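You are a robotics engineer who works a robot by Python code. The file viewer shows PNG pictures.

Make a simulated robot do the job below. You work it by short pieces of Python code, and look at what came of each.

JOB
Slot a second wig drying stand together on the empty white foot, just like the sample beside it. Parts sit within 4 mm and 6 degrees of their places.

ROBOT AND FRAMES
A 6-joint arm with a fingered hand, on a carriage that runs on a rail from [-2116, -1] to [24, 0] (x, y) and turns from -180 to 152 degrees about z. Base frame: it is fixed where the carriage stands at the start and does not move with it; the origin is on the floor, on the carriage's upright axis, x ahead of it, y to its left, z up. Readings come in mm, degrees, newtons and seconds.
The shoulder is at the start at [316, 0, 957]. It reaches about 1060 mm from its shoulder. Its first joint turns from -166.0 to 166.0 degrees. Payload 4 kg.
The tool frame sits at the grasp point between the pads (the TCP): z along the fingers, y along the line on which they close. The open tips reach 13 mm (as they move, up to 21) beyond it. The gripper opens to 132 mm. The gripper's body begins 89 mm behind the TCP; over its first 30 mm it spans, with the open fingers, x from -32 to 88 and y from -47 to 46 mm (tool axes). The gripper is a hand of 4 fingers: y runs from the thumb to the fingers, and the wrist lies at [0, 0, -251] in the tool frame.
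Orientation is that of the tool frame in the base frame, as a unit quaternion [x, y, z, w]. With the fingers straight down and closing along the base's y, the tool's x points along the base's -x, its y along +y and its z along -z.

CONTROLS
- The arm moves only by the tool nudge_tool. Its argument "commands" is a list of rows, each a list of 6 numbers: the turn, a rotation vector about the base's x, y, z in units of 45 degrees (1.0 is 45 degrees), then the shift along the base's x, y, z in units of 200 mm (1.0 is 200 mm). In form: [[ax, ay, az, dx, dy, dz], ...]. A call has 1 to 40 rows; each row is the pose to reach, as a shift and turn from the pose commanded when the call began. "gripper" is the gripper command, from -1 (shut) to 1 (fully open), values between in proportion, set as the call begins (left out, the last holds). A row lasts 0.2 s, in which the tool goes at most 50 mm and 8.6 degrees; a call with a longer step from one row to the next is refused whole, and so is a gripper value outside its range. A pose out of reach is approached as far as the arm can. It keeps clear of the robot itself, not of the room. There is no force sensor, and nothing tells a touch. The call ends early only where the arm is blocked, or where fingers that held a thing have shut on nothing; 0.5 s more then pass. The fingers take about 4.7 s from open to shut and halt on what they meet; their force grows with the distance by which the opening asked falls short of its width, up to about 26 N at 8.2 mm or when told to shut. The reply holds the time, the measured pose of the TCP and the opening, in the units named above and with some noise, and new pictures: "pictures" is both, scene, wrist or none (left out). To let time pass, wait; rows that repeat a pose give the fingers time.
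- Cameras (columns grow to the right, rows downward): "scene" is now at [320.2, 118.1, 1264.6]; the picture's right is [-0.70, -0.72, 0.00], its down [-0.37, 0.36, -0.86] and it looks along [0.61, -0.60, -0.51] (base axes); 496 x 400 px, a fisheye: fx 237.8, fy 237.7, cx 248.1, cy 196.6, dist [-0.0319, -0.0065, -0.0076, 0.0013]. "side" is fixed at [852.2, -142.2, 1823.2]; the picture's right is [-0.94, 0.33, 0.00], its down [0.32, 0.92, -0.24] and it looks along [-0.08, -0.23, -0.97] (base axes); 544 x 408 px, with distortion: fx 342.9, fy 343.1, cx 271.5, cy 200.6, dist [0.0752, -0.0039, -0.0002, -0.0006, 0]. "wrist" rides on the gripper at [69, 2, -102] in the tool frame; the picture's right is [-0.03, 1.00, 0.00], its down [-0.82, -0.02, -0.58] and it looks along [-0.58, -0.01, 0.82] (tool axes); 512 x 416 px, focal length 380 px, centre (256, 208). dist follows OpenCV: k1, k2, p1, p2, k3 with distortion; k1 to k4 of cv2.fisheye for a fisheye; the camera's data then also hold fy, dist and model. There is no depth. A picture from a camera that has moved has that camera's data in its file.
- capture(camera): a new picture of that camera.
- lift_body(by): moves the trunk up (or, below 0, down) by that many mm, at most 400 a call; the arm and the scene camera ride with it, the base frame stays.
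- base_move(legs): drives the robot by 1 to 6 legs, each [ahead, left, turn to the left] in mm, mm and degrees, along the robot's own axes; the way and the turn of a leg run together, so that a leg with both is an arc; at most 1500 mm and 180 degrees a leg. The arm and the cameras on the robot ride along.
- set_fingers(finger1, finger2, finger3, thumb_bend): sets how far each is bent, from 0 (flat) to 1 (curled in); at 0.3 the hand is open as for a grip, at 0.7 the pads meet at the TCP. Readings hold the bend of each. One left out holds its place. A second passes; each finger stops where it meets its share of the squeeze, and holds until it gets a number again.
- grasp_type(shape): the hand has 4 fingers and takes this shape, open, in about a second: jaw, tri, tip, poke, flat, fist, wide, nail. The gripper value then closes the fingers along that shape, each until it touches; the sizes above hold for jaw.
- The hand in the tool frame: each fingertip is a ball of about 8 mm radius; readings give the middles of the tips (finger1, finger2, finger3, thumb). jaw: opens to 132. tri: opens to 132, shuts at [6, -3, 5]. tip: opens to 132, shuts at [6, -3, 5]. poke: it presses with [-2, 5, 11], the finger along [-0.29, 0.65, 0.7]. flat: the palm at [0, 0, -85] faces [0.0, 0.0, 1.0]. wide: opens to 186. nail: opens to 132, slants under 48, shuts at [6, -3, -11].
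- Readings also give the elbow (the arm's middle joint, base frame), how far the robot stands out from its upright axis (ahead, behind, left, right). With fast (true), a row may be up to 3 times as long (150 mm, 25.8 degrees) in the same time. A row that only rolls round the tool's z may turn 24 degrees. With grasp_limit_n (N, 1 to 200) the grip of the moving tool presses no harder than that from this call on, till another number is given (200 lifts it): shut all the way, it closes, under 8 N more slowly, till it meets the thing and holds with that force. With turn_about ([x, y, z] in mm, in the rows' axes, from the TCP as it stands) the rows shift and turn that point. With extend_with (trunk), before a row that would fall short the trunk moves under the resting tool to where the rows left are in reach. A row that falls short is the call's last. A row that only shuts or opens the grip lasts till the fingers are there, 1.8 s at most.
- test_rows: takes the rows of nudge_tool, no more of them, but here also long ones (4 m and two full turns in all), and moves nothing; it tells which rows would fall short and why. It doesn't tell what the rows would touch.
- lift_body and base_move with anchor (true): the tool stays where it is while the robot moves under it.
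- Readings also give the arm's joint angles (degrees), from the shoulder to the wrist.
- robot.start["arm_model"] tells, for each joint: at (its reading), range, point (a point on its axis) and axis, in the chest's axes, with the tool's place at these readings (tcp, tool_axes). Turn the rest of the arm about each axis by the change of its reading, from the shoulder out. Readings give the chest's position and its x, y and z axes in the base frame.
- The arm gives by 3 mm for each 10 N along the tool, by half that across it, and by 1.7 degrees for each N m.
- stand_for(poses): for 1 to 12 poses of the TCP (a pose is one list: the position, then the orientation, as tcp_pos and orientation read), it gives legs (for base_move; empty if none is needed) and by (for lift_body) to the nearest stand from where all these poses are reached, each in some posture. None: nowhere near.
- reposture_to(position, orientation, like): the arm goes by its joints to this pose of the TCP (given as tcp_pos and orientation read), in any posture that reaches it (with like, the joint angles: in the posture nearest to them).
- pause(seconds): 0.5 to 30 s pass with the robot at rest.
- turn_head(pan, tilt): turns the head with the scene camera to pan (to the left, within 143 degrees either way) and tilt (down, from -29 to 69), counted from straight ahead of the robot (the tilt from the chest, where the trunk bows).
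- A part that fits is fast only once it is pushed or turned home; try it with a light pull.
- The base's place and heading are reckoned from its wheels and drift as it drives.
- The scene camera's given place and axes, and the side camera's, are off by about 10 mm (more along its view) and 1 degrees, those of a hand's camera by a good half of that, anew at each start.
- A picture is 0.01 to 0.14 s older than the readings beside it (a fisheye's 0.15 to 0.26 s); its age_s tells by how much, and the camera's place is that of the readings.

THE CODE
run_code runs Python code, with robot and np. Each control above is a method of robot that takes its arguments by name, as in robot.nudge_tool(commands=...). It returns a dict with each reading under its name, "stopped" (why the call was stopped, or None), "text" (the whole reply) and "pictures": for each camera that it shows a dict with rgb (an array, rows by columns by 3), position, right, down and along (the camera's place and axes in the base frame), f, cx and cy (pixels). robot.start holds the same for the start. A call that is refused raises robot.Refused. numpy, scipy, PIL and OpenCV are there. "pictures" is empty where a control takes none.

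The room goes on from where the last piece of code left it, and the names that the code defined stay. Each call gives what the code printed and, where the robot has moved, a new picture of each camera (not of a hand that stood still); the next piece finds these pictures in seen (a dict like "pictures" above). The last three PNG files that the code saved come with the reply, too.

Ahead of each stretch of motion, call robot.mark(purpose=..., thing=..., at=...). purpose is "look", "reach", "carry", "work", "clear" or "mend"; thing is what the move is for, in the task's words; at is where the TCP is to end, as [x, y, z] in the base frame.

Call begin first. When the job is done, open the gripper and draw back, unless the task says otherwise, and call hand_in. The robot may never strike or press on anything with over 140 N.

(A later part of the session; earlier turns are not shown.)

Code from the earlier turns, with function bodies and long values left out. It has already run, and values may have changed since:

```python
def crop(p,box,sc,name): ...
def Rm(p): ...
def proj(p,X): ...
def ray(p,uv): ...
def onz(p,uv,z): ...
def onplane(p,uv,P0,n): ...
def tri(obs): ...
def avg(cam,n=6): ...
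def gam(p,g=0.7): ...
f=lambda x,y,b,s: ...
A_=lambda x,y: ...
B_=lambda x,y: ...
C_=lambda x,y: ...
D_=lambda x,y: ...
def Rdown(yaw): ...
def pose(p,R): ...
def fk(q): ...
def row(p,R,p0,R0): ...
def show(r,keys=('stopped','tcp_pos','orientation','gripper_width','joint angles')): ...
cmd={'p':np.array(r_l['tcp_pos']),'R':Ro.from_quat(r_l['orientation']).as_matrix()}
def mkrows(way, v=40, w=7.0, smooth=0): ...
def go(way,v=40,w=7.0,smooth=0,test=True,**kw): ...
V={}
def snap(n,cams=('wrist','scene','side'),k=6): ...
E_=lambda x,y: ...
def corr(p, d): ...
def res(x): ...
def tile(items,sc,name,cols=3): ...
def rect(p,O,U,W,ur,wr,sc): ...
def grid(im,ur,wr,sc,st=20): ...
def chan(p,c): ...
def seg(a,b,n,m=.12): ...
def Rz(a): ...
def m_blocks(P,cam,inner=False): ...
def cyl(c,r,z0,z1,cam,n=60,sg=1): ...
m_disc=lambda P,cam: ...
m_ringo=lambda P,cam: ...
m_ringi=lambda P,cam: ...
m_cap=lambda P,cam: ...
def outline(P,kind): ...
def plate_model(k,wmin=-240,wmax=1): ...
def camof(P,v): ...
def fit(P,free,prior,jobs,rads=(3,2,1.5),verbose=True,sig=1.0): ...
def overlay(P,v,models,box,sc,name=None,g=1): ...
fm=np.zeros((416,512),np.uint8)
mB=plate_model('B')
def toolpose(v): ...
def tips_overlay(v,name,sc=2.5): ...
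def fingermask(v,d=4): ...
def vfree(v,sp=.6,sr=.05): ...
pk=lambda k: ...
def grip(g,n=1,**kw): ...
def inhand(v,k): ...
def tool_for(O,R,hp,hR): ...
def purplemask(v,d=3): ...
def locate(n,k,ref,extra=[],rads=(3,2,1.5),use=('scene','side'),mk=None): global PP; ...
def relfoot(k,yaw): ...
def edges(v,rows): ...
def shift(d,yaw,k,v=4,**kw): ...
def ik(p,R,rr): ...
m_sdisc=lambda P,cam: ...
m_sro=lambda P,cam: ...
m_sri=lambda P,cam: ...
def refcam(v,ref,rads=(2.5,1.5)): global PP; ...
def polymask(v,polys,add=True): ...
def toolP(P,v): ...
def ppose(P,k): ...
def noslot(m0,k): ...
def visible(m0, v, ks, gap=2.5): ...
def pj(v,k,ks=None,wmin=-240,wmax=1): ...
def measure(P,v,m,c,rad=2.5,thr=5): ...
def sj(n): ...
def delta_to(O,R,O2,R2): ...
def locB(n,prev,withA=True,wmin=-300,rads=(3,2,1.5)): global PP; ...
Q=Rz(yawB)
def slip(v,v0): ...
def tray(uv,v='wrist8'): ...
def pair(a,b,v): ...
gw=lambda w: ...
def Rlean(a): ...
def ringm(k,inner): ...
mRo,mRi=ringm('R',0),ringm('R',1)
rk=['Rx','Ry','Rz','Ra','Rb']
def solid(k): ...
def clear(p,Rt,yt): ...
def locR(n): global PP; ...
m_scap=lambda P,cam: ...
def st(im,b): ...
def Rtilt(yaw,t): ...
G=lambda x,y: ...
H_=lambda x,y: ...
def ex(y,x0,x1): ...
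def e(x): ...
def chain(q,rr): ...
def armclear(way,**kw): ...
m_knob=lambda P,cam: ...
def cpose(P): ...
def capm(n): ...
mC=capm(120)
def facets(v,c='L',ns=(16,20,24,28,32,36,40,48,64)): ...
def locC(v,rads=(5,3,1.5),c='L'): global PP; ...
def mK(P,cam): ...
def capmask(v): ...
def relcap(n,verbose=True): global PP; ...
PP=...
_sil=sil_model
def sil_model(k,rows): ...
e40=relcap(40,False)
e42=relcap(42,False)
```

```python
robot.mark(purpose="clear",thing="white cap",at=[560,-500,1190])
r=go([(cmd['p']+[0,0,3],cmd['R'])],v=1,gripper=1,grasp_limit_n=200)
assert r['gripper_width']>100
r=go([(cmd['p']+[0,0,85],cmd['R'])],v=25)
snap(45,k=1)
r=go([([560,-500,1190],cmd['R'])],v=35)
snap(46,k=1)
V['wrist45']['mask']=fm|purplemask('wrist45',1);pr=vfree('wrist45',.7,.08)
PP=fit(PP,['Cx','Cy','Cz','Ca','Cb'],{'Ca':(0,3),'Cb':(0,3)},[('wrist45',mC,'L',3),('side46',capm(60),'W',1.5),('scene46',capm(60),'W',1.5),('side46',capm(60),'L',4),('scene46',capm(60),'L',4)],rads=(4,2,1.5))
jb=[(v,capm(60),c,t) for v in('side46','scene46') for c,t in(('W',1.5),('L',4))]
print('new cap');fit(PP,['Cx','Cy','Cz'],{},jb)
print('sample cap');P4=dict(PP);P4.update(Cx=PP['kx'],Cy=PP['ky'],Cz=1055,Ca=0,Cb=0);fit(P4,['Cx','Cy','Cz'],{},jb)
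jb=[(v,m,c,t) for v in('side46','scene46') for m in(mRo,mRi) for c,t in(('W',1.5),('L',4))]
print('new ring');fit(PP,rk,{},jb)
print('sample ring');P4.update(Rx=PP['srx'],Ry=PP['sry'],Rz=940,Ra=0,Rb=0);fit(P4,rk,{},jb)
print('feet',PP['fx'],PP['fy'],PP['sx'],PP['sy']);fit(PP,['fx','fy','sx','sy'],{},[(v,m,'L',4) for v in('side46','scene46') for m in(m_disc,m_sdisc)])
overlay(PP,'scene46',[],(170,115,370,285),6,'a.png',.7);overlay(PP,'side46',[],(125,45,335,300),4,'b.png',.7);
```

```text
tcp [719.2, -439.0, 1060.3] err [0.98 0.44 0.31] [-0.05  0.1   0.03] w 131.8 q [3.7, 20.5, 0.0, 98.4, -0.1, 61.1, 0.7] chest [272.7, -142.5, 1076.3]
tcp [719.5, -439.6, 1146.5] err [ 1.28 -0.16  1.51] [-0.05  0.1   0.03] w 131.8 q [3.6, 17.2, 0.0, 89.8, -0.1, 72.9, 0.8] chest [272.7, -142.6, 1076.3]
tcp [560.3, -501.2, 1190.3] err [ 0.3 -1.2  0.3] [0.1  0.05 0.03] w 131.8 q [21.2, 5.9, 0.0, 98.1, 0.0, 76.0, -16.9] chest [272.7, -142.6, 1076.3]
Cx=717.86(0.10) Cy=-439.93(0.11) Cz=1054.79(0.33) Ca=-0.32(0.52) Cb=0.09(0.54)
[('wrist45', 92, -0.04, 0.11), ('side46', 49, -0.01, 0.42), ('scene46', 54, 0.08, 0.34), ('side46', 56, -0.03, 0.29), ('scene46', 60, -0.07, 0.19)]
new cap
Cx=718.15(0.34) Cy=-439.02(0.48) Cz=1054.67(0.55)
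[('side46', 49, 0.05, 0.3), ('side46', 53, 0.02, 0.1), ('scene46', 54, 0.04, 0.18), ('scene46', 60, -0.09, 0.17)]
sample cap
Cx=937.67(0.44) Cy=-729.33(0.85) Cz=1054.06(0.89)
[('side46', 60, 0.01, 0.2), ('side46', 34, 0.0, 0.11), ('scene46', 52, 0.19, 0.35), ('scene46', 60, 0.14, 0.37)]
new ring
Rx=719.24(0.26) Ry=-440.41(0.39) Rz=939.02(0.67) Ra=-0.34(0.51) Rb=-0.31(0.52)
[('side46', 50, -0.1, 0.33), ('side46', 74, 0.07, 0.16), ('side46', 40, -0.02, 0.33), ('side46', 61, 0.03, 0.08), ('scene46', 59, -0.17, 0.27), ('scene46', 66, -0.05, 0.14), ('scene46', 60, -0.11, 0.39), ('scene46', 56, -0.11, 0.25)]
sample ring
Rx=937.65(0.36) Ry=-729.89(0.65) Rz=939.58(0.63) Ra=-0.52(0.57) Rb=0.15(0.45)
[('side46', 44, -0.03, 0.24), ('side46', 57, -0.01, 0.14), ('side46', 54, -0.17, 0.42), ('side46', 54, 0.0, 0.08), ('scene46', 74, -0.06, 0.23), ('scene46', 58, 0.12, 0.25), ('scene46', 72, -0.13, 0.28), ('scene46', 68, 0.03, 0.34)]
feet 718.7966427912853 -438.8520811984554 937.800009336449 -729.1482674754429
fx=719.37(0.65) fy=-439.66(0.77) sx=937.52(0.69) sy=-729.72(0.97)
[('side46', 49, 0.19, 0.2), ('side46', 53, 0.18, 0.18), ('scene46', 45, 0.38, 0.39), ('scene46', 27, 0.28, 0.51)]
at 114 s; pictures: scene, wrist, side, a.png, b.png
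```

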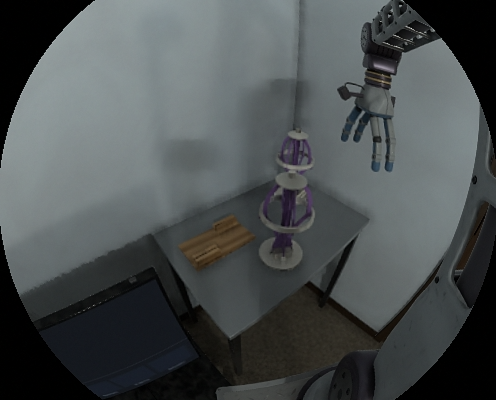

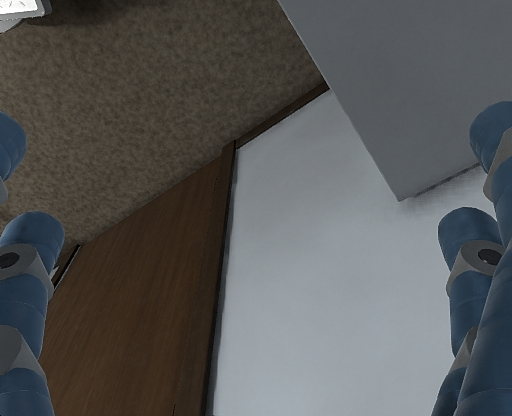

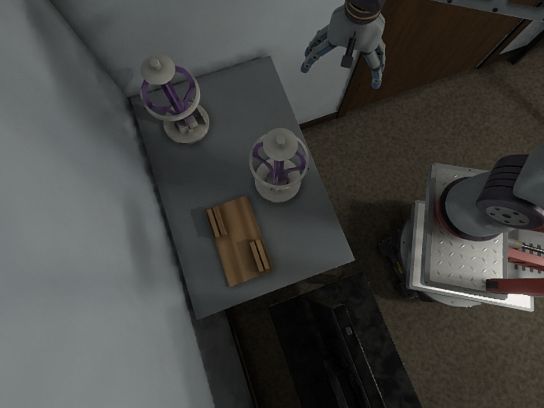

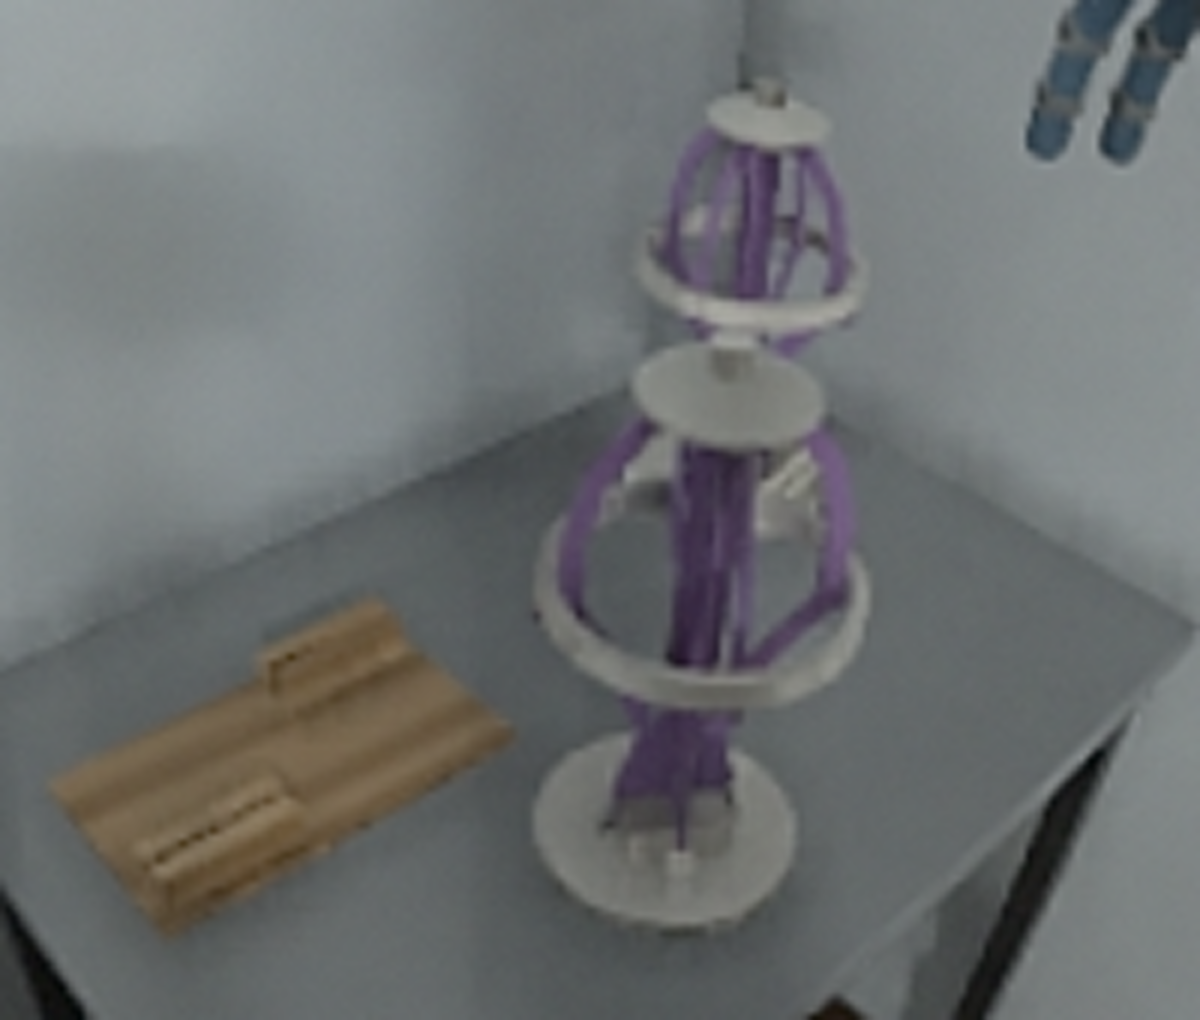

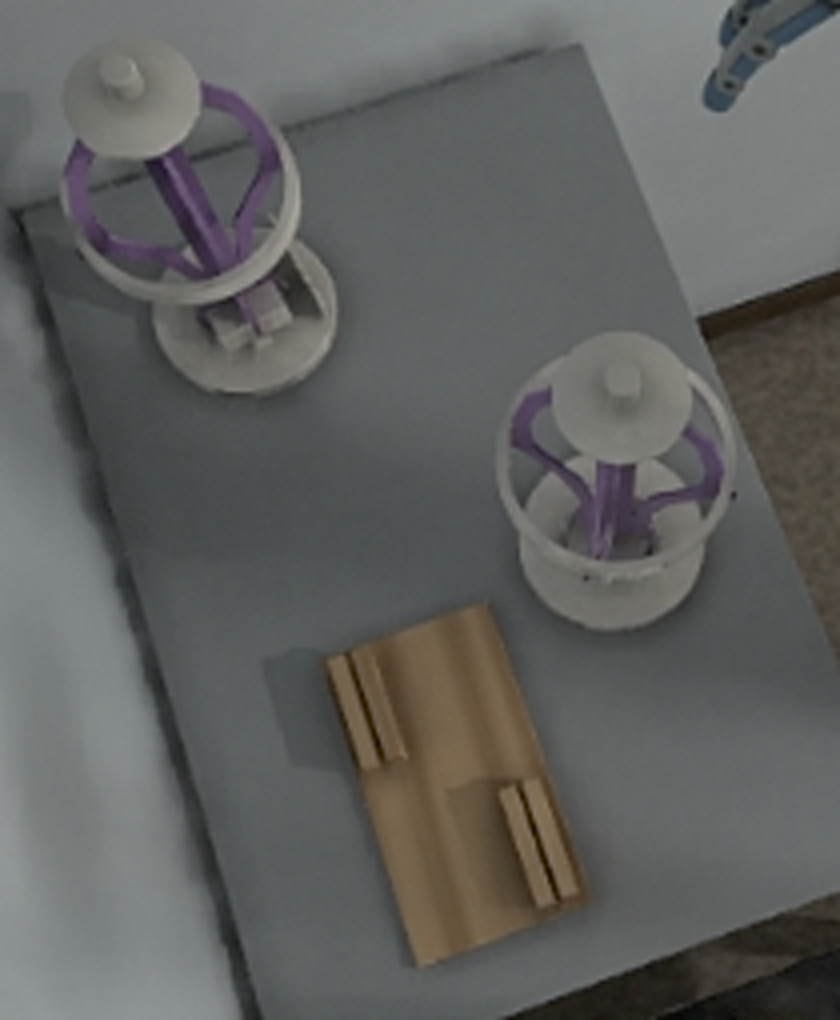

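Request:
hand_in()

```text
Handed in.
```

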